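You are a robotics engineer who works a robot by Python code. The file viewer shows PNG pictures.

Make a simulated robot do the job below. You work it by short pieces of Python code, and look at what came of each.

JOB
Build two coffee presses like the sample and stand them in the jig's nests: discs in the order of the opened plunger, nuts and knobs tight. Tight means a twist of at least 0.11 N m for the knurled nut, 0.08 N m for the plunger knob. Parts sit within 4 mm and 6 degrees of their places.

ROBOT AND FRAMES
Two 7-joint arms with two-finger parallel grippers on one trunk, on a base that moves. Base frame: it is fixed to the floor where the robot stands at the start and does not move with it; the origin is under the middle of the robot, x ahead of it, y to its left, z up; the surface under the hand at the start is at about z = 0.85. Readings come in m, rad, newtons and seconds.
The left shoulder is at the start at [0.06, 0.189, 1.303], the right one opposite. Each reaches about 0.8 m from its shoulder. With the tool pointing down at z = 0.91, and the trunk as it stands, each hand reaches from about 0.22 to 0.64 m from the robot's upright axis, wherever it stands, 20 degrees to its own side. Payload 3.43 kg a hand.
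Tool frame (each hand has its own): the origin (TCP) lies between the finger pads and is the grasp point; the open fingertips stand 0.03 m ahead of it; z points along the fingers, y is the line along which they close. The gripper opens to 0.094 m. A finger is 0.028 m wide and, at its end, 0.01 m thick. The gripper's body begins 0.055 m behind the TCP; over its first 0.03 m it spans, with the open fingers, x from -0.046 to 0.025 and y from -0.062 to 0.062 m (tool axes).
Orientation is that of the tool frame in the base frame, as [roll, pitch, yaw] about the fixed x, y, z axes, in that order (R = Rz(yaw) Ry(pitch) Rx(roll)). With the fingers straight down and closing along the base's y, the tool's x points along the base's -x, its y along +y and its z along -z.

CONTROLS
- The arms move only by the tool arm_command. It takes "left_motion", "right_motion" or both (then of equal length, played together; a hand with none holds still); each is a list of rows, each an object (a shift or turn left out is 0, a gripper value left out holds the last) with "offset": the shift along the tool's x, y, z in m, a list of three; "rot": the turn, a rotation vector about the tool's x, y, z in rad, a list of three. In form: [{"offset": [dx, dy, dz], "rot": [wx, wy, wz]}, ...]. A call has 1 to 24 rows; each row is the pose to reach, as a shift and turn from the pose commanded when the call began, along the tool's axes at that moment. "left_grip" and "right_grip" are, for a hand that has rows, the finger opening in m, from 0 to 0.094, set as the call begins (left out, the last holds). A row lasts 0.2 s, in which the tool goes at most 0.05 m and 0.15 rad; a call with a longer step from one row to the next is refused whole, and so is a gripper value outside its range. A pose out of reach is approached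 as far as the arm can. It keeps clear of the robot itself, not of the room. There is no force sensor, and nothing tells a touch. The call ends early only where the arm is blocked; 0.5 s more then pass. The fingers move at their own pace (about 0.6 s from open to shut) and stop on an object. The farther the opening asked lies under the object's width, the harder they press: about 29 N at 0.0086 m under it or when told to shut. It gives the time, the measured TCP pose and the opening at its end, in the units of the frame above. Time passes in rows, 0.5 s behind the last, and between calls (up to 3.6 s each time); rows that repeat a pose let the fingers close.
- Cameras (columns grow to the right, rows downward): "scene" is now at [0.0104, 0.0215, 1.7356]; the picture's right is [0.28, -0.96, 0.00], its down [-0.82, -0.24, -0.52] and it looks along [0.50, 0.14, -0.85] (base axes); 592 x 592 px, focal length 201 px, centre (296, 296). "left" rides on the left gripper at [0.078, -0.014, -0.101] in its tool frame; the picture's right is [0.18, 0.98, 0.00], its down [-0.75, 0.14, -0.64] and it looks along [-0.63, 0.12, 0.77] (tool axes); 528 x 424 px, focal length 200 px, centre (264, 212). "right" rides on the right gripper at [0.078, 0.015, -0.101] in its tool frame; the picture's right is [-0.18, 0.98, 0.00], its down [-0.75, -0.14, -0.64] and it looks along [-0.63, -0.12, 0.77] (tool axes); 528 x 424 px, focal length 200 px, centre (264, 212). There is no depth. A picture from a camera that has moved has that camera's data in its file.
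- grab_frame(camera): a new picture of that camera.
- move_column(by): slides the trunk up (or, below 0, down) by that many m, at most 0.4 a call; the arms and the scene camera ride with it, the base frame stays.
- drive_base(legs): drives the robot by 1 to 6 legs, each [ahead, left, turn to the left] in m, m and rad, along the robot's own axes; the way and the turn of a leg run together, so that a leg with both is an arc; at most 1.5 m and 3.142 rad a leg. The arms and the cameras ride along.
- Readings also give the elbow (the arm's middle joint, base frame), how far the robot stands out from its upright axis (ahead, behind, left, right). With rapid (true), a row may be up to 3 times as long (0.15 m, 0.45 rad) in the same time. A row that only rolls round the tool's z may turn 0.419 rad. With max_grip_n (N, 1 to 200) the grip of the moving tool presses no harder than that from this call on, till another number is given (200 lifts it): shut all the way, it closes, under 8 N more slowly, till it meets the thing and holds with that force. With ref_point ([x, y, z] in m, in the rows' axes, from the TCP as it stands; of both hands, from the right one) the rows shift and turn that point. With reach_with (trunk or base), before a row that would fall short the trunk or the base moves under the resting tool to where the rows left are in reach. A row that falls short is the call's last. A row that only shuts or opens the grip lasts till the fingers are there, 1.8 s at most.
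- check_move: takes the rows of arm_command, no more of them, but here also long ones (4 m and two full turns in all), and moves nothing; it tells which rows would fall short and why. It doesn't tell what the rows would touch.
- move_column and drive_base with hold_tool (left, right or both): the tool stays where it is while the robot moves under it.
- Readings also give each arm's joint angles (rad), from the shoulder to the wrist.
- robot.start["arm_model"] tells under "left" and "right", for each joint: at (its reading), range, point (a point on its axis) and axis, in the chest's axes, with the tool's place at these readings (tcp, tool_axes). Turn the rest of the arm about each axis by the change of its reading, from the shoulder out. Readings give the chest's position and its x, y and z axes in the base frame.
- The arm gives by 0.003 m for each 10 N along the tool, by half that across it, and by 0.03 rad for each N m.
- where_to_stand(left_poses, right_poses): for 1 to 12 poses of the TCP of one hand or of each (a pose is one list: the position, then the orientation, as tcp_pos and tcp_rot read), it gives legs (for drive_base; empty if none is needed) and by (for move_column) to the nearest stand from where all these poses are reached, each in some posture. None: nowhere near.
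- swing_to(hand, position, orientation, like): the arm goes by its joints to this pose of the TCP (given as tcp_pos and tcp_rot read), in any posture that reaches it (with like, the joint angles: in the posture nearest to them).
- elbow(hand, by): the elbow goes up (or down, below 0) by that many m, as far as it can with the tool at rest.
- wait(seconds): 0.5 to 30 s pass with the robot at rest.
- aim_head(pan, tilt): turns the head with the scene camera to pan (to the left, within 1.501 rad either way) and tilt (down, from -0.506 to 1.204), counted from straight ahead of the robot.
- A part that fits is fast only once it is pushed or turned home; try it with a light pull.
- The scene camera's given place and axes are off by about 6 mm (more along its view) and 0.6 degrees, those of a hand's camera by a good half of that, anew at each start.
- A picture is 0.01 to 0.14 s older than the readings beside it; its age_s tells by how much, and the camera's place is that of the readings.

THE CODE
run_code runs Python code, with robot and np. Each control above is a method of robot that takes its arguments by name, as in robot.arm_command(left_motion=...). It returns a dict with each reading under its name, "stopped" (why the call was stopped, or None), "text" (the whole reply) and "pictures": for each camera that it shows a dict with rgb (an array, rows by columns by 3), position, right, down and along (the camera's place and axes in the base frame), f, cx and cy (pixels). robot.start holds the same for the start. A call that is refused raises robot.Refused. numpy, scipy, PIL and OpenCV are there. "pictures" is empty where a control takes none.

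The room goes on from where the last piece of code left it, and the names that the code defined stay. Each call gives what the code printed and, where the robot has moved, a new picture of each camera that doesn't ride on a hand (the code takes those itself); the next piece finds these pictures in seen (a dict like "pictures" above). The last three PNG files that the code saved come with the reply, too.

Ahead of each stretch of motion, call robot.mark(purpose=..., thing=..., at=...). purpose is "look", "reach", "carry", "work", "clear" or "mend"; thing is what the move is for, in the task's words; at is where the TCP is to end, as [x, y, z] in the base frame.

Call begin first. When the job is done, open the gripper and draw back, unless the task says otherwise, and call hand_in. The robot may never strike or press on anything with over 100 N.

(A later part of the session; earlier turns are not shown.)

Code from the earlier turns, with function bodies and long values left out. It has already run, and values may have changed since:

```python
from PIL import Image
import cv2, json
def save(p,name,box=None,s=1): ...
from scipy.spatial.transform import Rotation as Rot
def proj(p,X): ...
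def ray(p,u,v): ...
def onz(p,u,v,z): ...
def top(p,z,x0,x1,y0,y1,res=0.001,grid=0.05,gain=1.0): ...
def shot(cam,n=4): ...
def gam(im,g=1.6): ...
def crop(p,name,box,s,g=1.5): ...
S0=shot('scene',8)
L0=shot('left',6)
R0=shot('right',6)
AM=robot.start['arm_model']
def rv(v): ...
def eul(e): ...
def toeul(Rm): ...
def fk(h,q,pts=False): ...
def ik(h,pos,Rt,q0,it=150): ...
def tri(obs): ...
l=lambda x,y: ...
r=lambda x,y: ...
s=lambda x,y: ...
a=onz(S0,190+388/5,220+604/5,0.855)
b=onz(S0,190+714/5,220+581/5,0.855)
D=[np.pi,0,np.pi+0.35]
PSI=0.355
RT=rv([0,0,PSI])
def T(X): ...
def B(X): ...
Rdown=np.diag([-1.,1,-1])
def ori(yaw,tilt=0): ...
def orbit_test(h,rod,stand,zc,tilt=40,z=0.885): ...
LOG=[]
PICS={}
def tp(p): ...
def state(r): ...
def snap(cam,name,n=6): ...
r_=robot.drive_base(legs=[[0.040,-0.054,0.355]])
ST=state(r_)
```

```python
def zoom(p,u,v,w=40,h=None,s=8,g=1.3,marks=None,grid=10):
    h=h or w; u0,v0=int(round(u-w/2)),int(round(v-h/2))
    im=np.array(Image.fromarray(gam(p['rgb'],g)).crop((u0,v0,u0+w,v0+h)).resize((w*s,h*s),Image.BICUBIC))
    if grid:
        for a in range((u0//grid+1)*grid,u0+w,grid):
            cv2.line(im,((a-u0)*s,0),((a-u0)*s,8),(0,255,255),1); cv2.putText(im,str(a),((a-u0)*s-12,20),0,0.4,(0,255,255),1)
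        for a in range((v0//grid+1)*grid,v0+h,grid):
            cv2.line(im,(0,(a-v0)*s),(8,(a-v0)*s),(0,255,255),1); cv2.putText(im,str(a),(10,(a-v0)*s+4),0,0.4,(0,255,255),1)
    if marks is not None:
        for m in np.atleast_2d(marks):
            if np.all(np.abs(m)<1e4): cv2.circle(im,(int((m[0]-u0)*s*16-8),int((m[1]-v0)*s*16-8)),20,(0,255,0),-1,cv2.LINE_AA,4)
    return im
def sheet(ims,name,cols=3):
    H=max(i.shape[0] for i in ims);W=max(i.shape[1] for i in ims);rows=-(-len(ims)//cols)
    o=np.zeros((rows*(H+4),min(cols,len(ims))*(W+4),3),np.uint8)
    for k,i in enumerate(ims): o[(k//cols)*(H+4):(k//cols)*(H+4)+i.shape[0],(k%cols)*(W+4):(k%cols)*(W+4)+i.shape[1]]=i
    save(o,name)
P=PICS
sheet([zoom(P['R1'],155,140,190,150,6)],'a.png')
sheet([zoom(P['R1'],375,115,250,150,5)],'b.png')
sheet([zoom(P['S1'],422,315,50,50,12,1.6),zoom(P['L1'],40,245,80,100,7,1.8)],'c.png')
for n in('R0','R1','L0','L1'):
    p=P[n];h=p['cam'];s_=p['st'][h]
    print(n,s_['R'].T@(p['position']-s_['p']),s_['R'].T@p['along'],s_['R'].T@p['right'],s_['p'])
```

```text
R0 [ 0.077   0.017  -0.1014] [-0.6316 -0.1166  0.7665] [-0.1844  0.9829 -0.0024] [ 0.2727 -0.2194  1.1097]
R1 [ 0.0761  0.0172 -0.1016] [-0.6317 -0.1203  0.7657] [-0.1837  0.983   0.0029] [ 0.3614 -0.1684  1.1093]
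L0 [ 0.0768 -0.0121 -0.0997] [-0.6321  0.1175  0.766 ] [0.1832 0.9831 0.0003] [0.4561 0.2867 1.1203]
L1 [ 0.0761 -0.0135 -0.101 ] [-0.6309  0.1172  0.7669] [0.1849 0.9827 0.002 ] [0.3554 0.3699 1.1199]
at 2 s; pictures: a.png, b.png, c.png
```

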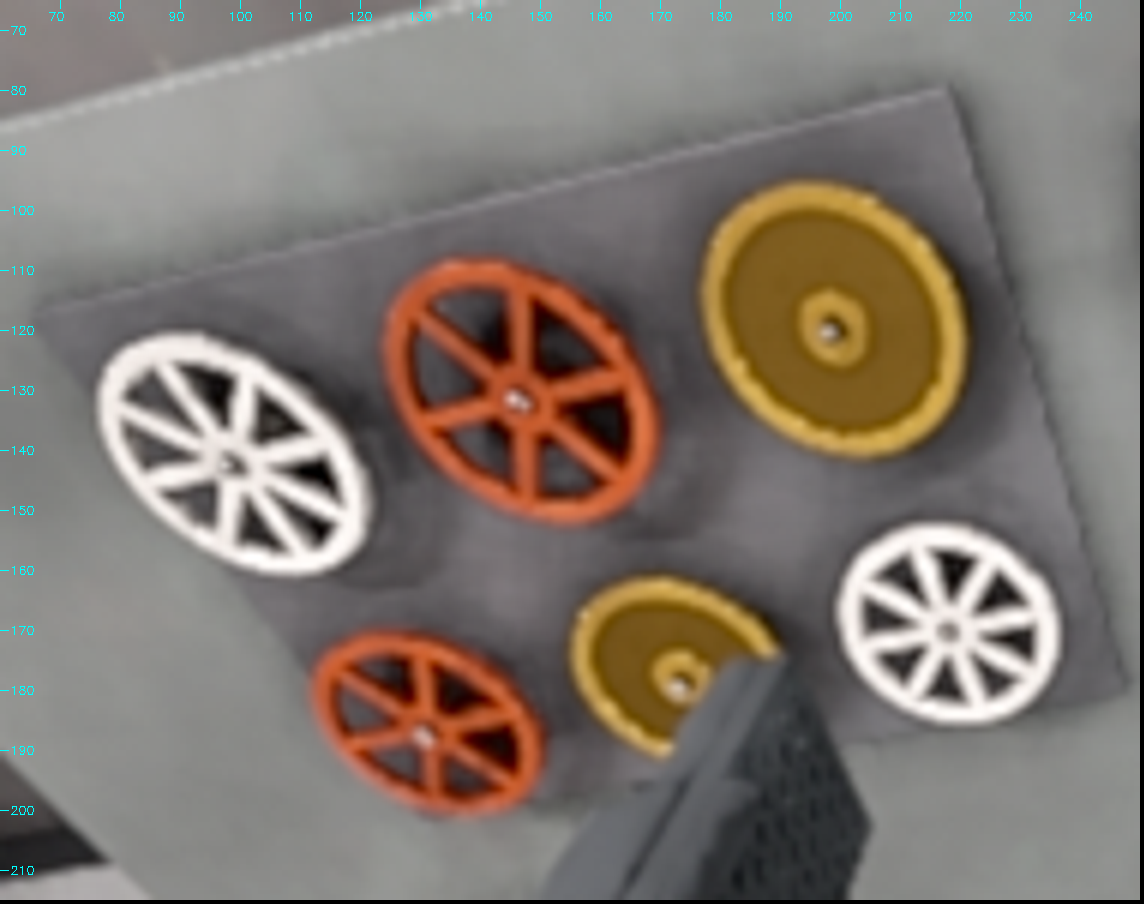

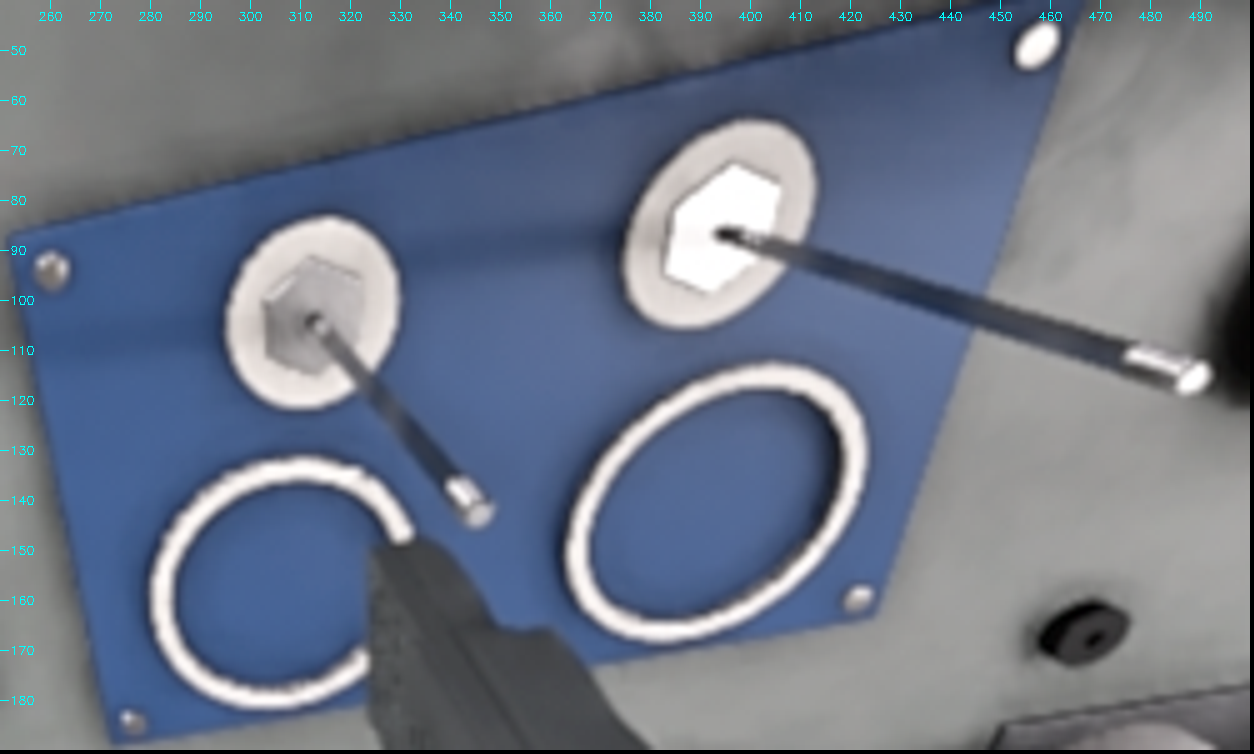

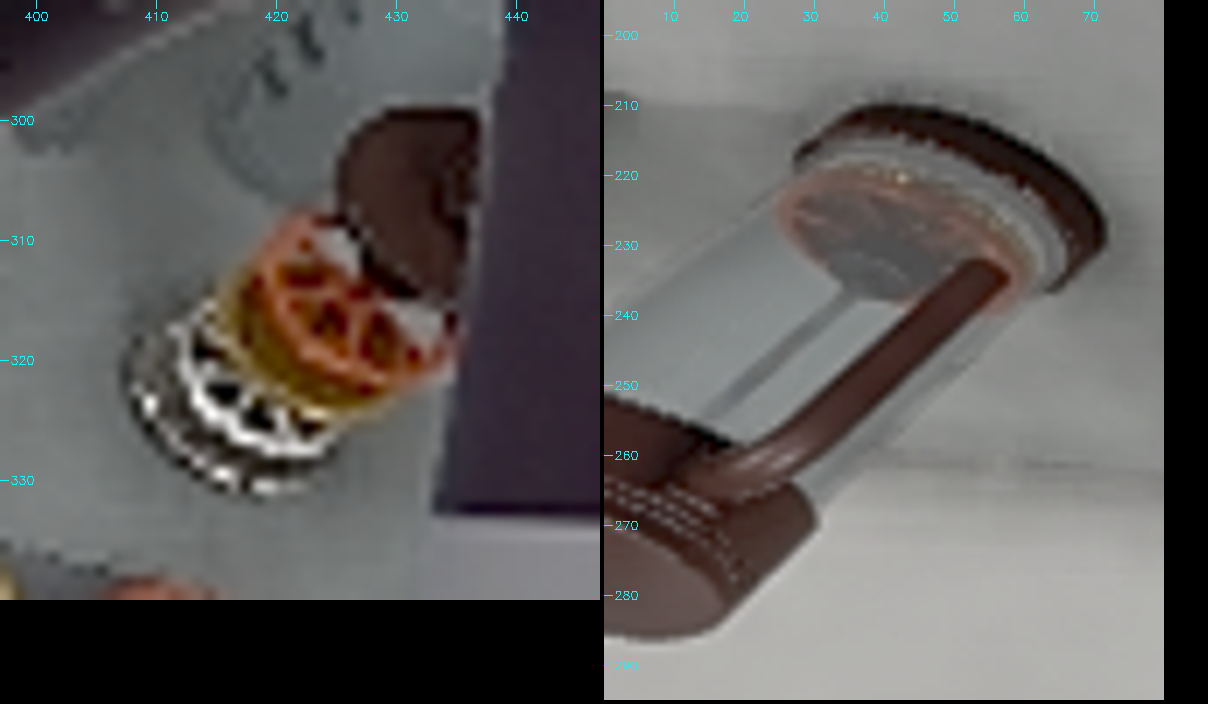

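```python
r0=lambda x,y:(P['R0'],180+x/3.5,30+y/3.5); r1a=lambda x,y:(P['R1'],60+x/6,65+y/6); r1b=lambda x,y:(P['R1'],250+x/5,40+y/5); s1=lambda x,y:(P['S1'],230+x/5,230+y/5)
print('gold1',tri([r0(287,482),r1a(830,330)]),tri([r0(287,482),r1a(830,330),s1(691,624)]))
print('or1',tri([r0(155,562),r1a(518,400),s1(801,655)]))
print('white1',tri([r0(369,598),r1a(949,631)]))
print('gold2',tri([r0(244,660),r1a(680,686),s1(804,554)]))
print('or2',tri([r0(134,711),r1a(424,735),s1(911,583)]))
print('white2',onz(*r1a(230,463),0.88))
print('tipR',tri([r0(848,467),r1b(478,513)]),tri([r0(848,467),r1b(478,513),s1(513,486)]))
print('tipL',tri([r1b(1192,378),s1(361,444)]))
print('footR',tri([r0(632,306),r1b(312,315)]))
print('footL',tri([r0(926,143),r1b(720,232)]))
for z in (0.87,0.88):
    print(np.linalg.norm(onz(*r1a(702,300),z)-onz(*r1a(968,335),z)),np.linalg.norm(onz(*r1a(837,615),z)-onz(*r1a(1061,632),z)))
print(onz(*r1b(462,513),1.025)-onz(*r1b(494,508),1.025))
```

```text
gold1 (array([ 0.3577, -0.2725,  0.8684]), [array([-0.4,  0.5]), array([ 0.6, -0.5])]) (array([ 0.3563, -0.2725,  0.8648]), [array([-0.8, -0.9]), array([ 0.8, -2. ]), array([ 0.6, -1. ])])
or1 (array([ 0.3546, -0.3602,  0.8754]), [array([-1. , -1.3]), array([-0.2, -2.6]), array([ 0.5, -1.6])])
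white1 (array([ 0.448 , -0.2693,  0.871 ]), [array([-0.3,  0.5]), array([ 0.5, -0.4])])
gold2 (array([ 0.438 , -0.3521,  0.8876]), [array([-0.3, -0. ]), array([-1.2, -2.8]), array([-0. , -1.3])])
or2 (array([ 0.4413, -0.4438,  0.8829]), [array([-0.6, -0. ]), array([-1.2, -3.2]), array([-0. , -1.7])])
white2 [ 0.3588 -0.4479  0.88  ]
tipR (array([ 0.369 , -0.0877,  1.0232]), [array([-1.5,  0.9]), array([ 1.5, -0.7])]) (array([ 0.3649, -0.0886,  1.0259]), [array([-1.3, -0.7]), array([ 1.8, -3.7]), array([ 0.5, -1. ])])
tipL (array([0.366 , 0.0324, 1.0208]), [array([ 0.3, -2.4]), array([ 0.1, -0.5])])
footR (array([ 0.3688, -0.0885,  0.8556]), [array([-0.9,  0.8]), array([ 1. , -0.6])])
footL (array([0.3702, 0.0369, 0.8482]), [array([-0.9,  0.6]), array([ 0.8, -0.3])])
0.06951868174892792 0.06971344510552956
0.06748001072989782 0.06766906255111525
[-0.0001 -0.0058  0.    ]
at 2 s; pictures: none, as the robot has not moved
```

```python
from scipy.spatial.transform import Slerp
CMD={h:[ST[h]['p'].copy(),ori(0.2)] for h in('left','right')}
def ang(A,Bm): return np.linalg.norm(Rot.from_matrix(A.T@Bm).as_rotvec())
def plan(h,wps,v=0.04,w=0.125,blend=0.03,ease=1.5,start=None):
    """wps: list of (p,R[,v]); returns list of poses, one per row"""
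    p0,R0_=start or CMD[h]; Ps=[p0];Rs=[R0_];cost=[]
    for wp in wps:
        p=np.array(wp[0],float);Rm=wp[1] if wp[1] is not None else Rs[-1]; vv=wp[2] if len(wp)>2 else v
        dr=Rot.from_matrix(Rs[-1].T@Rm).as_rotvec()
        pure=np.linalg.norm(p-Ps[-1])<0.004 and np.linalg.norm(dr[:2])<1e-6
        cost.append(max(np.linalg.norm(p-Ps[-1])/vv,np.linalg.norm(dr)/(w if pure else min(w,0.14)),1e-3));Ps.append(p);Rs.append(Rm)
    c=np.r_[0,np.cumsum(cost)];Ps=np.array(Ps);sl=Slerp(c,Rot.from_matrix(Rs))
    def pos(t):
        for i in range(1,len(c)-1):
            l0=np.linalg.norm(Ps[i]-Ps[i-1]);l1=np.linalg.norm(Ps[i+1]-Ps[i])
            if blend<=0 or min(l0,l1)<1e-5: continue
            a=min(blend/l0,0.45)*cost[i-1];b=min(blend/l1,0.45)*cost[i]
            if c[i]-a<t<c[i]+b:
                u=(t-c[i]+a)/(2*a) if t<c[i] else 0.5+(t-c[i])/(2*b)
                A=Ps[i]+(Ps[i-1]-Ps[i])*a/cost[i-1];C=Ps[i]+(Ps[i+1]-Ps[i])*b/cost[i]
                return (1-u)**2*A+2*u*(1-u)*Ps[i]+u*u*C
        return np.array([np.interp(t,c,Ps[:,k]) for k in range(3)])
    n=max(1,int(np.ceil(c[-1]+ease*0.67*min(1,c[-1]/2))))
    k=np.arange(n)+0.5; sp=np.minimum(1,np.minimum(k,n-k)/max(ease,1e-3)); ts=np.cumsum(sp)/sp.sum()*c[-1]; ts[-1]=c[-1]
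    return [(pos(t),sl(min(t,c[-1])).as_matrix()) for t in ts]
def torows(h,poses,ref=None):
    p0,R0_=ref or CMD[h]
    return [dict(offset=[float(x) for x in R0_.T@(p-p0)],rot=[float(x) for x in Rot.from_matrix(R0_.T@Rm).as_rotvec()]) for p,Rm in poses]
def report(h):
    s_=ST[h];d=s_['p']-CMD[h][0];e=Rot.from_matrix(s_['R']@CMD[h][1].T).as_rotvec()
    print(h,'t=%.1f'%ST['time'],'p',s_['p'],'dev mm',np.round(d*1e3,1),'mrad',np.round(e*1e3,1),'w',s_['w'],'q',np.round(s_['q'],2))
def run(poses,grip=None,force=None,quiet=False):
    """poses: {hand: list of poses}; grip {hand: width}"""
    global ST
    grip=grip or {}
    n=max(len(v) for v in poses.values()); poses={h:list(v)+[v[-1]]*(n-len(v)) for h,v in poses.items()}
    nch=-(-n//24); step=-(-n//nch)
    for i in range(0,n,step):
        kw={h+'_motion':torows(h,v[i:i+step]) for h,v in poses.items()}
        if i==0:
            for h,g in grip.items(): kw[h+'_grip']=float(g)
            if force is not None: kw['max_grip_n']=force
        r=robot.arm_command(**kw); ST=state(r)
        for h,v in poses.items(): CMD[h]=[v[i:i+step][-1][0].copy(),v[i:i+step][-1][1].copy()]
        LOG.append(dict(st=ST,cmd={h:[CMD[h][0].copy(),CMD[h][1].copy()] for h in CMD},stopped=r['stopped']))
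        if r['stopped']:
            print('STOPPED',r['stopped']);print(r['text']); raise RuntimeError('stopped')
    if not quiet:
        for h in poses: report(h)
    return r
def go(h,wps,grip=None,force=None,hold=0,quiet=False,**k):
    ps=plan(h,wps,**k); ps+= [ps[-1]]*hold
    return run({h:ps},{h:grip} if grip is not None else None,force,quiet)
def chk(h,wps,**k):
    ps=plan(h,wps,**k); st=max(1,-(-len(ps)//24)); ps2=ps[::-1][::st][::-1]
    t=robot.check_move(**{h+'_motion':torows(h,ps2)})['text']; print(len(ps),'rows:',t)
def mark(purpose,thing,at): robot.mark(purpose=purpose,thing=thing,at=[float(x) for x in B(at)])
_snap=snap
def snap(cam,name,n=6):
    p=_snap(cam,name,n); p['cmd']={h:[CMD[h][0].copy(),CMD[h][1].copy()] for h in CMD}; return p
for n in('R1','L1'): P[n]['cmd']={h:[CMD[h][0].copy(),CMD[h][1].copy()] for h in CMD}
Rw=ori(45,38)
white1=np.array([0.448,-0.269,0.878])
wp=[(white1+[0,0,0.11]-Rw[:,2]*0.015,Rw)]
chk('right',wp)
for p_,R_ in plan('right',wp): print(p_,p_+R_@[0.078,0.015,-0.101],p_+R_@[0,0.06,0.03],p_+R_@[0,-0.06,0.03])
```

```text
10 rows: every row is in reach
[ 0.3645 -0.1725  1.1051] [ 0.2836 -0.1611  1.2043] [ 0.3632 -0.1123  1.0757] [ 0.3671 -0.2322  1.0745]
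[ 0.3737 -0.1849  1.0925] [ 0.2853 -0.1837  1.1857] [ 0.3693 -0.124   1.0647] [ 0.3838 -0.2431  1.0606]
[ 0.383  -0.1973  1.0798] [ 0.2884 -0.2068  1.1663] [ 0.3752 -0.1361  1.0534] [ 0.4003 -0.2532  1.0472]
[ 0.3922 -0.2096  1.0672] [ 0.293  -0.23    1.1462] [ 0.381  -0.1485  1.042 ] [ 0.4167 -0.2628  1.0344]
[ 0.4014 -0.222   1.0546] [ 0.299  -0.2534  1.1255] [ 0.3867 -0.1612  1.0302] [ 0.4327 -0.2718  1.0223]
[ 0.4107 -0.2343  1.0419] [ 0.3066 -0.2768  1.1043] [ 0.3925 -0.1743  1.0182] [ 0.4484 -0.2802  1.0107]
[ 0.4199 -0.2467  1.0293] [ 0.3158 -0.2999  1.0827] [ 0.3982 -0.1877  1.0059] [ 0.4637 -0.2881  0.9997]
[ 0.4292 -0.2591  1.0167] [ 0.3266 -0.3227  1.0608] [ 0.4041 -0.2014  0.9934] [ 0.4784 -0.2955  0.9893]
[ 0.4384 -0.2714  1.004 ] [ 0.339  -0.345   1.0387] [ 0.4101 -0.2153  0.9805] [ 0.4924 -0.3026  0.9794]
[ 0.4415 -0.2755  0.9998] [ 0.3434 -0.3524  1.0314] [ 0.4121 -0.22    0.9762] [ 0.497  -0.3049  0.9762]
at 2 s; pictures: scene
```

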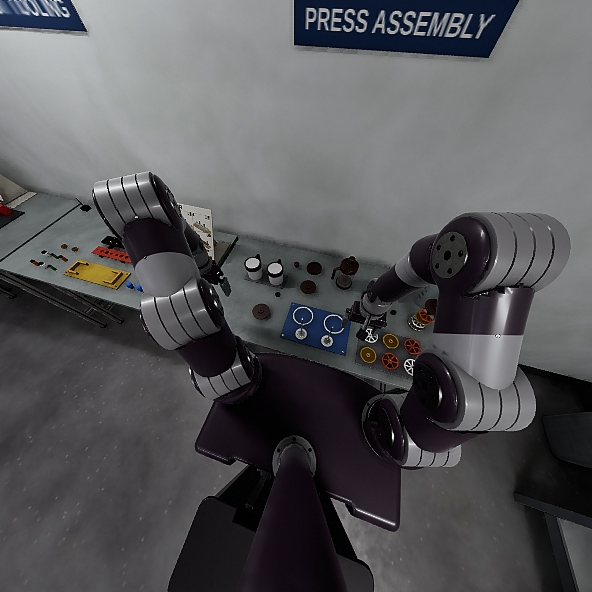

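```python
def toolcam(p):
    s_=p['st'][p['cam']];q=dict(p);q['position']=s_['R'].T@(p['position']-s_['p'])
    for k in('right','down','along'):q[k]=s_['R'].T@p[k]
    return q
def plane_img(p,o,ex,ey,rx,ry,res,g=2.0,tick=0.01):
    a=np.arange(rx[0],rx[1],res);b=np.arange(ry[0],ry[1],res);A,Bq=np.meshgrid(a,b)
    X=np.asarray(o)+A[...,None]*np.asarray(ex)+Bq[...,None]*np.asarray(ey)
    uv=proj(p,X).astype(np.float32)
    im=gam(cv2.remap(p['rgb'],uv[...,0]-0.5,uv[...,1]-0.5,cv2.INTER_CUBIC),g).copy()
    if tick:
      for x in np.arange(np.ceil(rx[0]/tick)*tick,rx[1],tick):
        c=int(round((x-rx[0])/res));cv2.putText(im,'%d'%round(x*1e3),(c-8,12),0,0.35,(255,255,0),1)
        for y in np.arange(np.ceil(ry[0]/tick)*tick,ry[1],tick):
            r=int(round((y-ry[0])/res));cv2.drawMarker(im,(c,r),(0,255,255),cv2.MARKER_CROSS,5,1)
            cv2.putText(im,'%d'%round(y*1e3),(0,r+4),0,0.35,(255,255,0),1)
    return im
ims=[]
for n in('L1','R1'):
    q=toolcam(P[n])
    for y in(-0.047,0.047): ims.append(plane_img(q,[0,y,0],[1,0,0],[0,0,1],(-0.035,0.035),(-0.06,0.045),0.0002,2.2))
sheet(ims,'a.png',4)
```

```text
at 2 s; pictures: a.png
```

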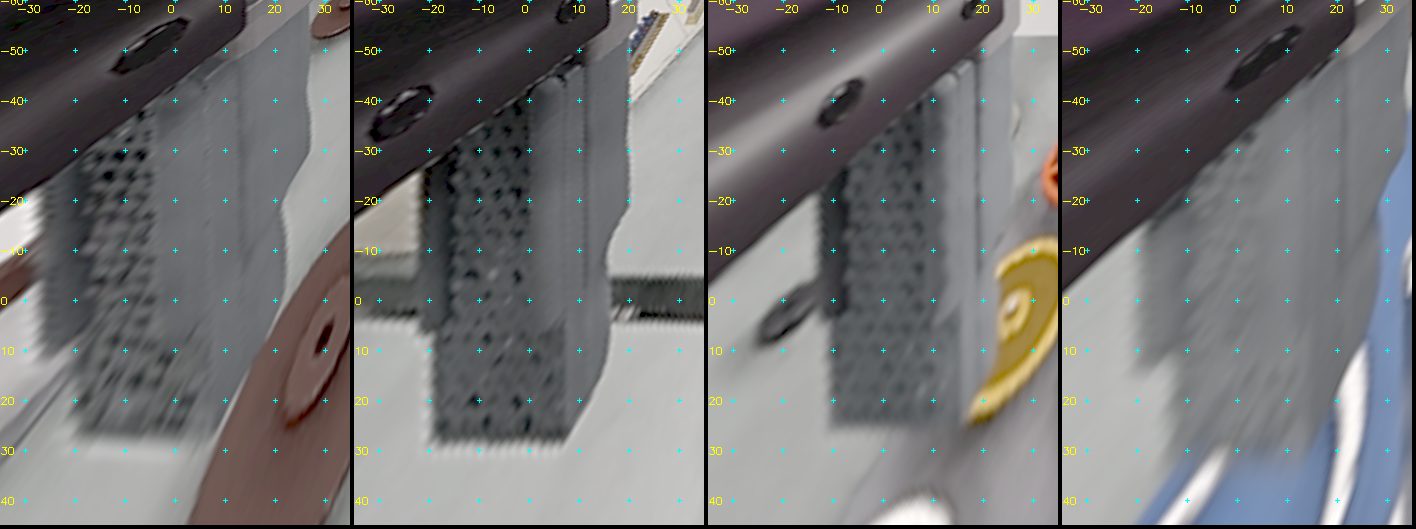

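```python
G=np.array([0.003,0,0.021])
def at(X,Rm,g=None): return (np.asarray(X,float)-Rm@(G if g is None else np.asarray(g,float)),Rm)
mark('reach','white disc',at(white1,Rw)[0])
go('right',[at(white1+[0,0,0.085],Rw)],grip=0.088)
snap('right','R2');snap('left','L2')
for n in('R2','L2'):
    p=P[n];h=p['cam'];s_=p['st'][h]
    print(n,s_['R'].T@(p['position']-s_['p']),s_['R'].T@p['along'],s_['R'].T@p['right'],s_['p'],p['position'],p['along'],p['right'])
print(P['L1']['position'],P['L1']['along'],P['L1']['right'])
save(gam(P['R2']['rgb'][::-1,::-1],1.3),'r.png',None,2.5)
```

```text
right t=4.2 p [ 0.44   -0.2766  0.9818] dev mm [-0.5 -0.1  0.4] mrad [-0.7  2.5  0.2] w 0.0879 q [ 0.43  0.16  1.61  1.08  1.52  0.62 -2.64]
R2 [ 0.0782  0.0151 -0.0994] [-0.632  -0.1174  0.7661] [-0.1847  0.9828 -0.0017] [ 0.44   -0.2766  0.9818] [ 0.3425 -0.3528  1.0123] [ 0.7681  0.6026 -0.2169] [-0.5926  0.7971  0.116 ]
L2 [ 0.0752 -0.0129 -0.1006] [-0.6311  0.119   0.7666] [ 0.1853  0.9827 -0.0001] [0.3552 0.3689 1.1224] [0.2802 0.3558 1.2232] [ 0.6292  0.1202 -0.7679] [-0.1878  0.9822 -0.0001]
[0.2796 0.3562 1.2211] [ 0.6291  0.1184 -0.7682] [-0.1875  0.9822 -0.0022]
at 4 s; pictures: scene, r.png
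```

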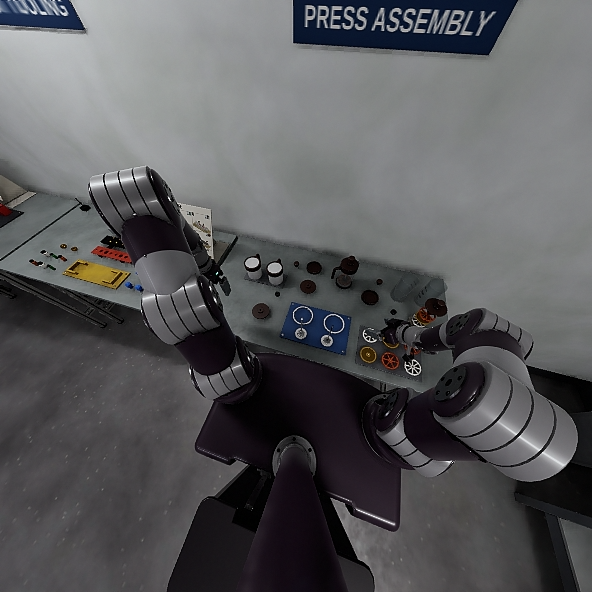

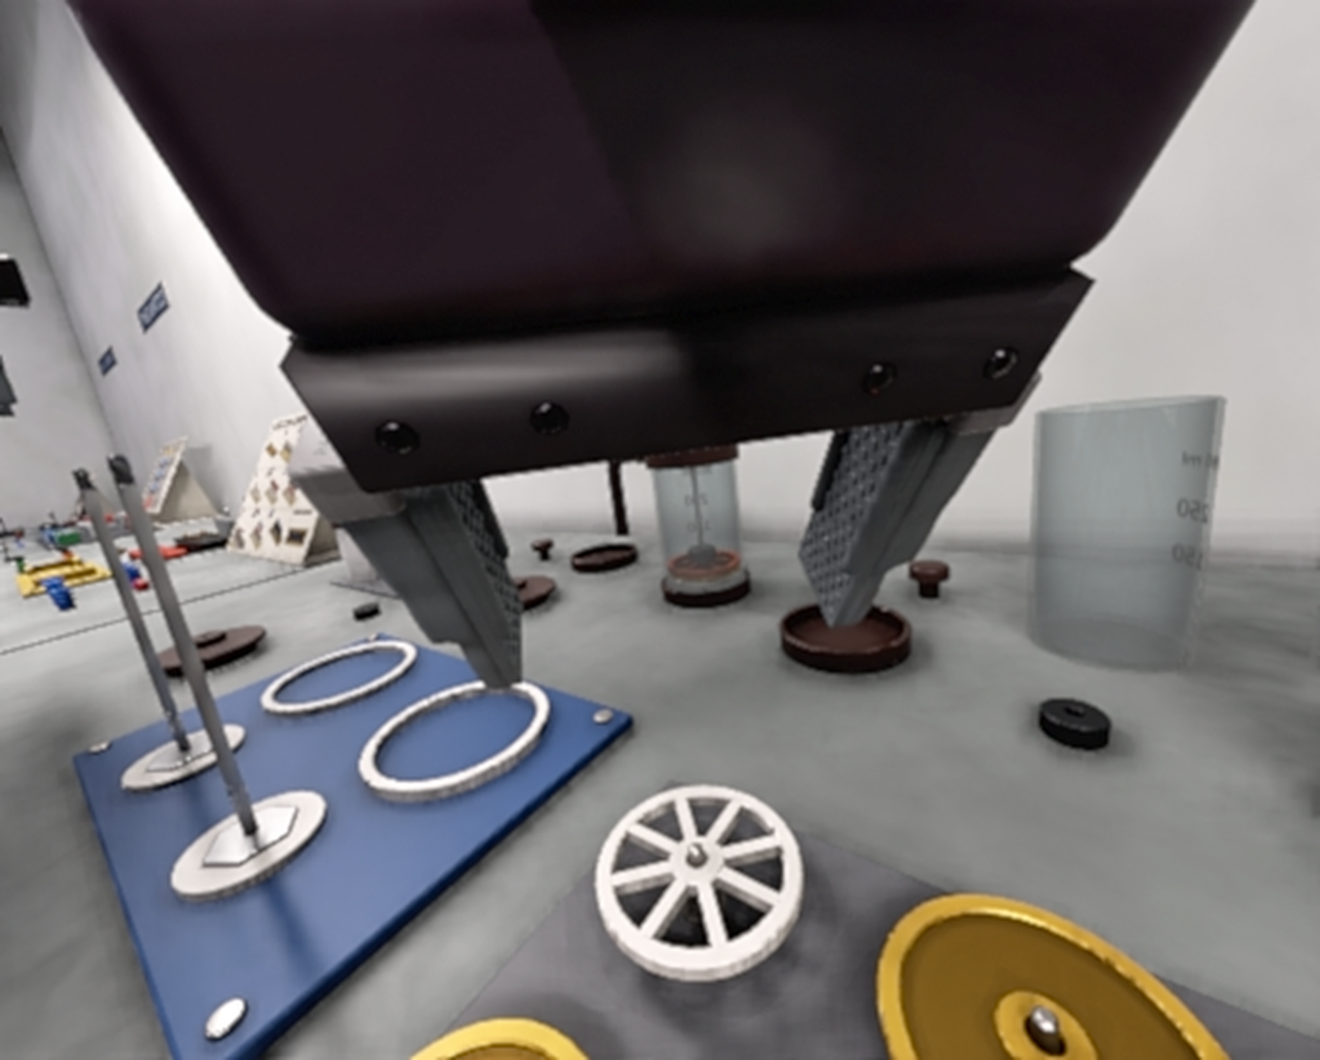

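```python
import time, os
print(os.cpu_count())
print(ST['chest'],ST['left']['q'],ST['base'])
snap('scene','S2',3)
def flip(p):
    q=dict(p);q['rgb']=p['rgb'][::-1,::-1].copy();q['right']=-p['right'];q['down']=-p['down'];return q
for n in P:
    if P[n]['cam']!='scene' and not P[n].get('flipped'): P[n]=flip(P[n]);P[n]['flipped']=True
_snap2=snap
def snap(cam,name,n=6):
    p=_snap2(cam,name,n)
    if cam!='scene': p=flip(p);p['flipped']=True;P[name]=p
    return p
sheet([zoom(P['R2'],140,300,260,248,5)],'a.png')
sheet([zoom(P['R2'],280,352,100,100,8),zoom(P['R2'],42,195,40,50,12),zoom(P['R2'],430,290,40,40,12),zoom(P['R2'],280,210,70,80,10)],'b.png',2)
sheet([zoom(P['S2'],425,305,60,60,12,1.6)],'c.png')
```

```text
2
[ 0.0313 -0.058   1.2993] [ 0.73   0.398  0.314  1.902  0.     0.529 -0.73 ] [0.0515, -0.0492, 0.359]
at 4 s; pictures: a.png, b.png, c.png
```

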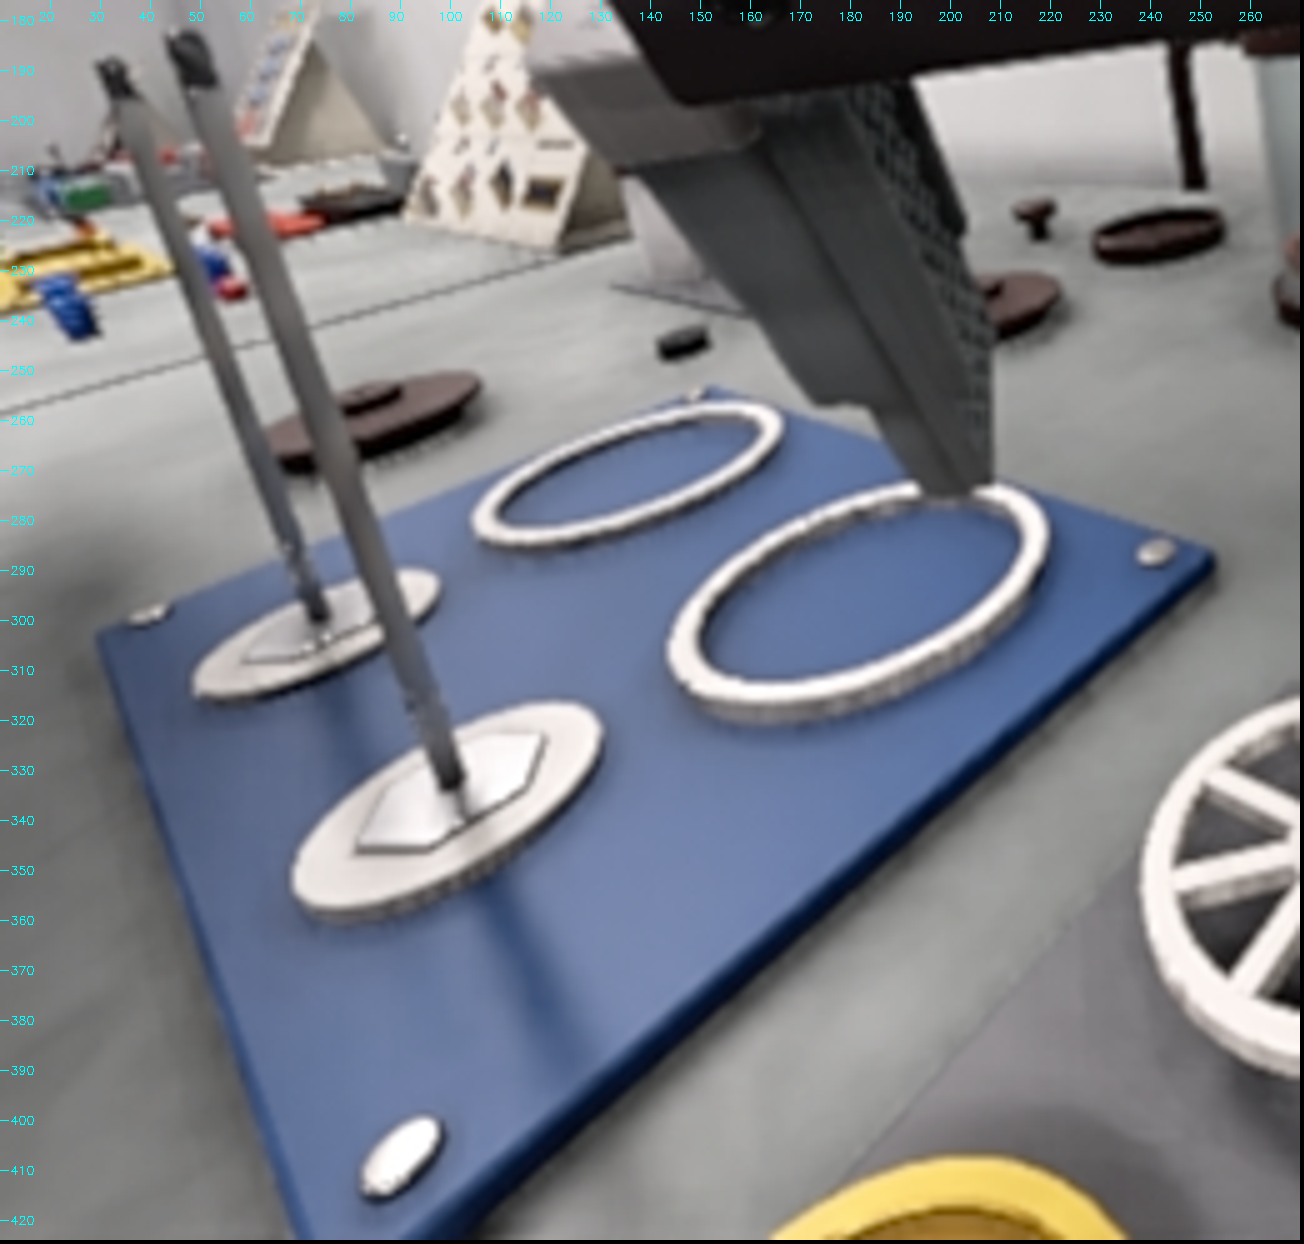

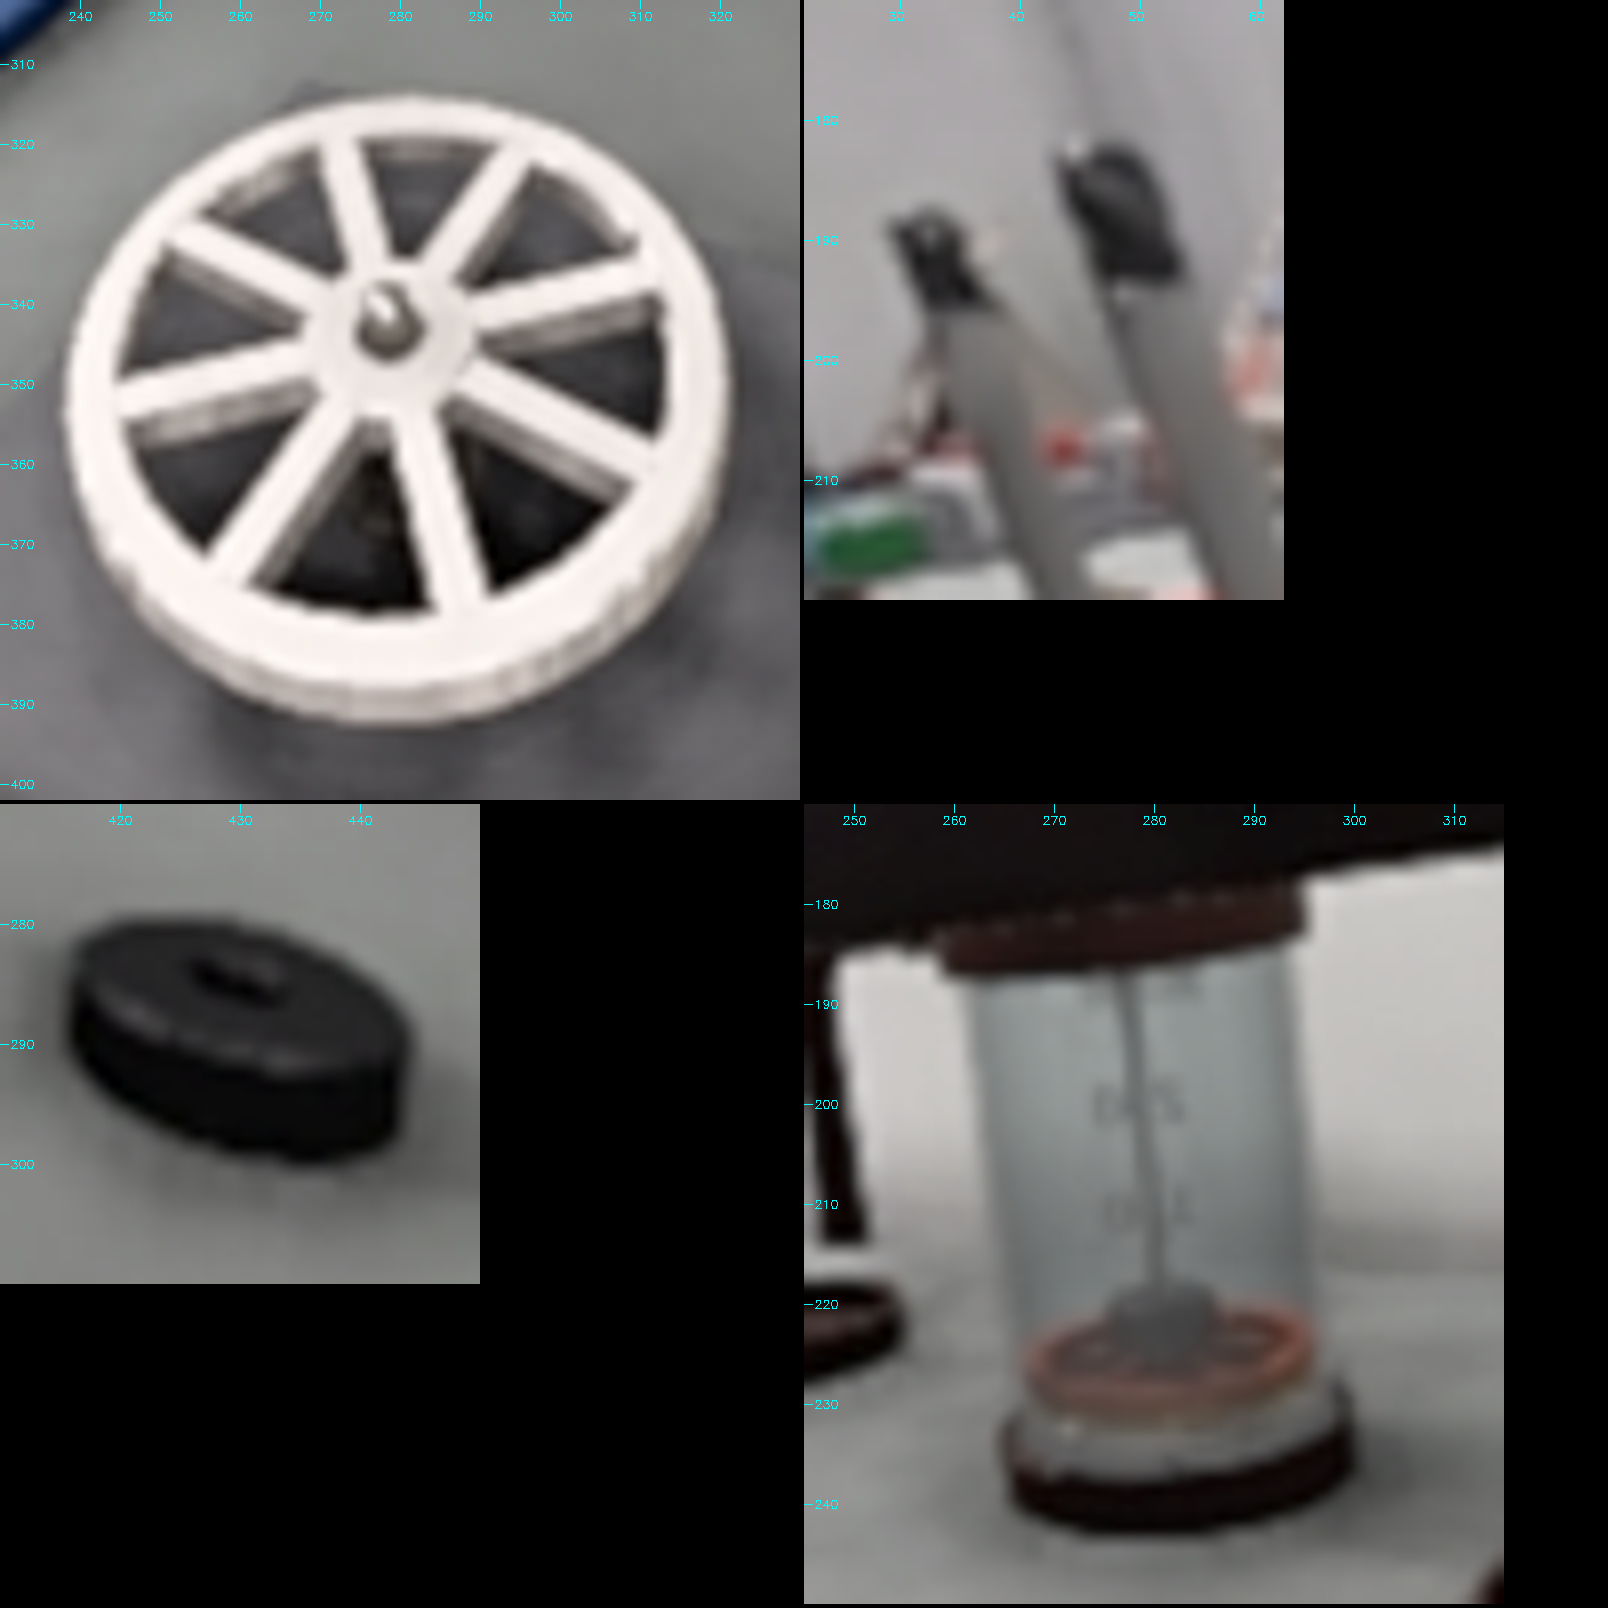

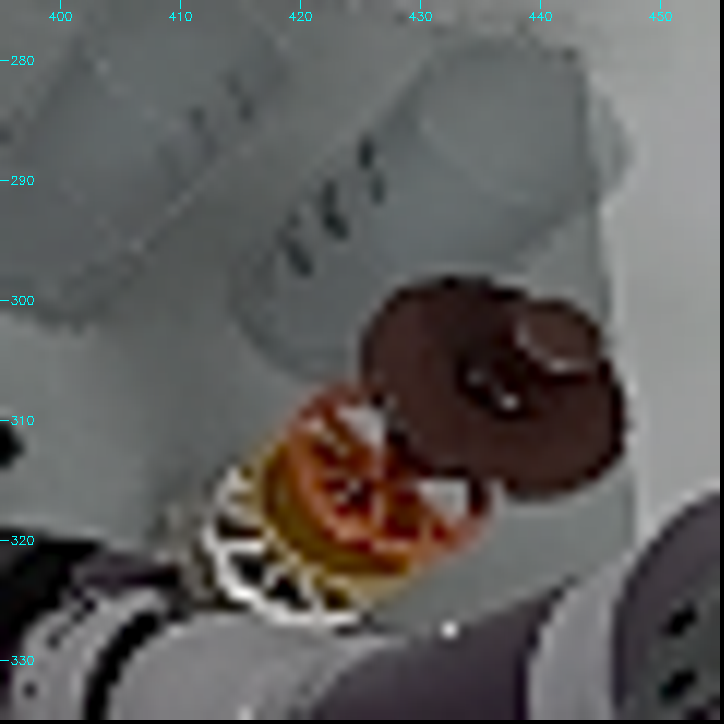

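```python
src=r'''
import numpy as np, cv2
from scipy.ndimage import map_coordinates, gaussian_filter1d
V={}; PRI={}; BL={}
def var(k,v,sd=None,reset=False):
    if k not in V or reset:
        V[k]=np.atleast_1d(np.array(v,float)); PRI[k]=(V[k].copy(),np.ones(len(V[k]))*(0.05 if sd is None else np.array(sd)))
def rvf(v): return cv2.Rodrigues(np.asarray(v,float))[0]
def logr(Rm): return cv2.Rodrigues(Rm)[0].ravel()
def ortho(M):
    U,_,Vt=np.linalg.svd(M);return U@Vt
def camR(p): return np.stack([p['right'],p['down'],p['along']],1)
MOUNT={}
for h,sg in(('left',-1),('right',1)):
    al=np.array([-0.6316,-sg*0.118,0.7663]);ri=np.array([-sg*0.1845,0.9828,0]);ri=-ri
    MOUNT[h]=(np.array([0.078 if h=='right' else 0.0775,0.015 if h=='right' else -0.0143,-0.101]),ortho(np.stack([ri,np.cross(al,ri),al],1)))
    var('m_'+h,np.zeros(6),[0.003]*3+[0.006]*3)
var('m_scene',np.zeros(6),[0.006,0.006,0.01]+[0.01]*3)
def addpic(n):
    p=P[n];h=p['cam']
    if h=='scene':
        p['p0']=p['position'];p['R0']=ortho(camR(p));var('d_'+n,np.zeros(6),[0.002]*3+[0.002]*3);return
    s=p['st'][h];Rc=ortho(camR(p))@MOUNT[h][1].T;pc=p['position']-Rc@MOUNT[h][0]
    p['p0']=(pc+s['p'])/2;p['R0']=ortho(Rc+s['R']);p['pc']=pc
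    var('d_'+n,np.zeros(6),[0.0008]*3+[0.0014]*3)
def toolpose(n,d=None):
    p=P[n];d=V['d_'+n] if d is None else d
    return p['p0']+d[:3],rvf(d[3:])@p['R0']
def campose(n,d,m):
    p=P[n];t,Rt=toolpose(n,d)
    if p['cam']=='scene': return t+Rt@m[:3],Rt@rvf(m[3:])
    mp,mR=MOUNT[p['cam']]
    return t+Rt@(mp+m[:3]),Rt@rvf(m[3:])@mR
def cam(n):
    p=dict(P[n]);c,Rc=campose(n,V['d_'+n],V['m_'+p['cam']])
    p.update(position=c,right=Rc[:,0],down=Rc[:,1],along=Rc[:,2]);return p
def pj(n,d,m,X):
    p=P[n];c,Rc=campose(n,d,m);Y=(X-c)@Rc
    return np.stack([p['cx']+p['f']*Y[...,0]/Y[...,2],p['cy']+p['f']*Y[...,1]/Y[...,2]],-1)
def point(n,k,u,v,sd=0.7):
    BL[(n,k,'pt')]=(['d_'+n,'m_'+P[n]['cam'],k],lambda d,m,X:(pj(n,d,m,X[:3])-[u,v])/sd)
def solve(it=6,fix=(),only=None,verbose=False):
    bls={k:b for k,b in BL.items() if only is None or any(x in only for x in b[0])}
    keys=sorted({k for b in bls.values() for k in b[0] if k not in fix and (only is None or k in only)});ix={};N=0
    for k in keys: ix[k]=np.arange(N,N+len(V[k]));N+=len(V[k])
    for _ in range(it):
        H=np.zeros((N,N));g=np.zeros(N)
        for k in keys:
            w=1/PRI[k][1]**2;H[ix[k],ix[k]]+=w;g[ix[k]]+=w*(V[k]-PRI[k][0])
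        for name,b in bls.items():
            ks,f=b[0],b[1];sc=b[2] if len(b)>2 else 1.0
            a=[V[k].copy() for k in ks];r=f(*a);cols=[];J=[]
            for i,k in enumerate(ks):
                if k not in ix: continue
                for j in range(len(a[i])):
                    a[i][j]+=1e-6;J.append((f(*a)-r)/1e-6);a[i][j]-=1e-6;cols.append(ix[k][j])
            if not J: continue
            J=np.array(J).T;w=sc/(1+(r/2.0)**2);cols=np.array(cols)
            np.add.at(H,(cols[:,None],cols[None,:]),J.T@(J*w[:,None]));np.add.at(g,cols,J.T@(w*r))
        dx=-np.linalg.solve(H,g)
        for k in keys: V[k]+=dx[ix[k]]
        if np.abs(dx).max()<2e-6: break
    C=np.linalg.inv(H)
    for k in keys: SD[k]=np.sqrt(np.diag(C)[ix[k]])
SD={}
def show(*ks):
    for k in ks: print(k,np.round(V[k]*1e3,1),'+-',np.round(SD.get(k,V[k]*0)*1e3,1))
def resid(n=None,thr=0):
    for name,b in BL.items():
        if n is None or name[0]==n:
            r=b[1](*[V[k] for k in b[0]]);s=np.sqrt(np.mean(r**2))
            if s>thr: print(name,len(r),'rms %.2f'%s,np.round(r,1) if len(r)<=6 else '')
'''
exec(src)
for n in P: addpic(n)
fl=lambda u,v:(528-u,424-v)
def pl0(k,x,y,**a): point('L0',k,*fl(x/3.5,20+y/3.5),**a)
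def pr0(k,x,y,**a): point('R0',k,*fl(180+x/3.5,30+y/3.5),**a)
def pr1a(k,x,y,**a): point('R1',k,*fl(60+x/6,65+y/6),**a)
def pr1b(k,x,y,**a): point('R1',k,*fl(250+x/5,40+y/5),**a)
def pl1(k,x,y,**a): point('L1',k,*fl(x/2,y/2),**a)
def pr2(k,x,y,**a): point('R2',k,10+x/5,176+y/5,**a)
def ps1(k,x,y,**a): point('S1',k,230+x/5,230+y/5,**a)
def ps0(k,x,y,**a): point('S0',k,190+x/5,220+y/5,**a)
for k,v in dict(sFL=(0.34,0.11,0.857),sFR=(0.34,-0.165,0.857),sBL=(0.507,0.11,0.857),sBR=(0.507,-0.165,0.857),tipR=(0.369,-0.088,1.024),tipL=(0.369,0.032,1.024),footR=(0.369,-0.088,0.858),footL=(0.369,0.032,0.858),pegW1=(0.448,-0.269,0.878),pegG1=(0.357,-0.272,0.878),pegG2=(0.448,-0.36,0.878),pegO1=(0.357,-0.36,0.878),pegO2=(0.448,-0.45,0.878),nutRt=(0.609,-0.371,0.86),nutLt=(0.54,0.207,0.86),lid1h=(0.423,0.256,0.87),lid2h=(0.623,0.07,0.87)).items(): var(k,v)
pl0('sFL',427,82);pl0('sBL',618,472);pl0('sBR',181,552);pl0('footL',297,208,sd=1);pl0('lid1h',819,255);pl0('nutLt',805,502);pl0('nutRt',50,714,sd=1)
pl1('sFL',177,123);pl1('sBL',240,330);pl1('footL',71,147,sd=1);pl1('lid1h',375,278);pl1('lid2h',220,424)
point('R0','sFL',*fl(515.5,6.5));pr0('sBL',1119,334);pr0('sFR',451,344);pr0('footR',634,310,sd=1);pr0('footL',931,146,sd=1);pr0('tipR',848,467);pr0('pegW1',369,598);pr0('pegG1',287,482);pr0('pegG2',244,660);pr0('pegO1',155,562);pr0('pegO2',134,711);pr0('lid2h',1023,566)
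pr1b('sFL',1037,45);pr1b('sFR',52,271);pr1b('sBL',858,599);pr1b('sBR',133,722);pr1b('tipR',478,513);pr1b('tipL',1192,378);pr1b('footR',313,319,sd=1);pr1b('footL',722,233,sd=1);pr1b('nutLt',1094,638)
pr1a('pegW1',949,631);pr1a('pegG1',830,330);pr1a('pegG2',680,686);pr1a('pegO1',518,400);pr1a('pegO2',424,735)
pr2('sFL',148,614);pr2('sFR',401,1157);pr2('sBR',1156,552);pr2('sBL',695,395);pr2('footR',453,781,sd=1);pr2('footL',319,616,sd=1);pr2('lid1h',372,390,sd=1);pr2('nutLt',682,336)
point('R2','tipR',46.2,182.8);point('R2','tipL',32,188);point('R2','pegW1',278.2,340,sd=1.2);point('R2','nutRt',430,284.3);point('R2','pegG2',1043/2.5,1020/2.5,sd=1.5)
for k,x,y in(('sFL',264,525),('sFR',563,608),('sBL',317,372),('tipL',361,444),('tipR',513,486),('pegG1',691,624),('pegO1',801,655),('pegG2',804,554),('pegO2',911,583),('nutRt',817,410),('nutLt',239,320),('lid1h',153,404),('lid2h',392,282)): ps1(k,x,y,sd=0.5)
for k,x,y in(('sFL',398,591),('sFR',699,571),('sBL',397,431),('sBR',674,411),('tipL',477,479),('tipR',627,467),('pegG1',811,542),('nutRt',850,320),('nutLt',302,403),('lid1h',248,510),('lid2h',438,319)): ps0(k,x,y,sd=0.5)
solve(15)
resid(thr=1.2)
show(*[k for k in V if k in SD])
```

```text
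m_left [ 2.9  0.6 -1.4  1.9  0.9  3.3] +- [2.  2.3 2.3 4.3 4.5 3.8]
m_right [-1.7  2.1  0.1 -7.8 -3.3  5.5] +- [1.6 1.6 2.1 2.6 3.2 3.5]
m_scene [ 0.3 -4.5  5.3  1.9  0.3 -7.9] +- [3.9 4.  4.6 4.4 4.3 3.9]
d_L0 [-0.2 -0.   0.3 -0.4  0.1 -0.2] +- [0.7 0.7 0.7 1.3 1.4 1.3]
d_R0 [ 0.4  0.  -0.5  0.2 -0.2 -0.2] +- [0.7 0.7 0.6 1.3 1.3 1.3]
d_S0 [ 0.4  0.2  0.2  0.  -0.1 -0. ] +- [1.7 1.7 1.8 1.8 1.8 1.8]
d_L1 [-0.   0.2 -0.2  0.3  0.   0. ] +- [0.7 0.7 0.7 1.3 1.4 1.3]
d_R1 [-0.1  0.   0.2 -0.3  0.1 -0.3] +- [0.6 0.6 0.6 1.2 1.3 1.2]
d_S1 [ 0.2 -0.3 -0.1 -0.2 -0.   0.3] +- [1.7 1.7 1.8 1.8 1.8 1.8]
d_R2 [-0.1 -0.2  0.1  0.2  0.1  0.4] +- [0.8 0.8 0.7 1.4 1.3 1.3]
sFL [340.7 109.4 860.8] +- [1.2 1.6 2.1]
sFR [ 343.5 -164.8  859.4] +- [1.3 1.6 2.2]
sBL [505.6 111.1 861. ] +- [1.4 1.8 2.3]
sBR [ 508. -164.  861.] +- [1.5 1.8 2.3]
tipR [ 370.2  -86.8 1025.5] +- [1.1 1.4 2. ]
tipL [ 369.1   32.4 1025.6] +- [1.2 1.6 2. ]
footR [370.5 -87.6 866.1] +- [1.3 1.8 2.5]
footL [369.5  31.5 866.6] +- [1.2 1.6 2.2]
pegW1 [ 446.7 -265.2  877.5] +- [1.7 1.9 2.5]
pegG1 [ 357.9 -267.8  873.9] +- [2.7 2.9 7. ]
pegG2 [ 447.7 -354.7  878.1] +- [2.2 2.2 2.8]
pegO1 [ 358.5 -356.6  877.6] +- [2.7 4.  6.4]
pegO2 [ 450.9 -448.3  873.8] +- [3.9 5.2 6.3]
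nutRt [ 607.2 -365.7  862.1] +- [2.8 2.3 2.7]
nutLt [540.3 206.1 861.6] +- [1.7 2.2 2.6]
lid1h [423.6 247.9 873.7] +- [1.5 2.1 2.9]
lid2h [624.2  67.5 876.2] +- [2.3 2.  2.7]
at 4 s; pictures: none, as the robot has not moved
```

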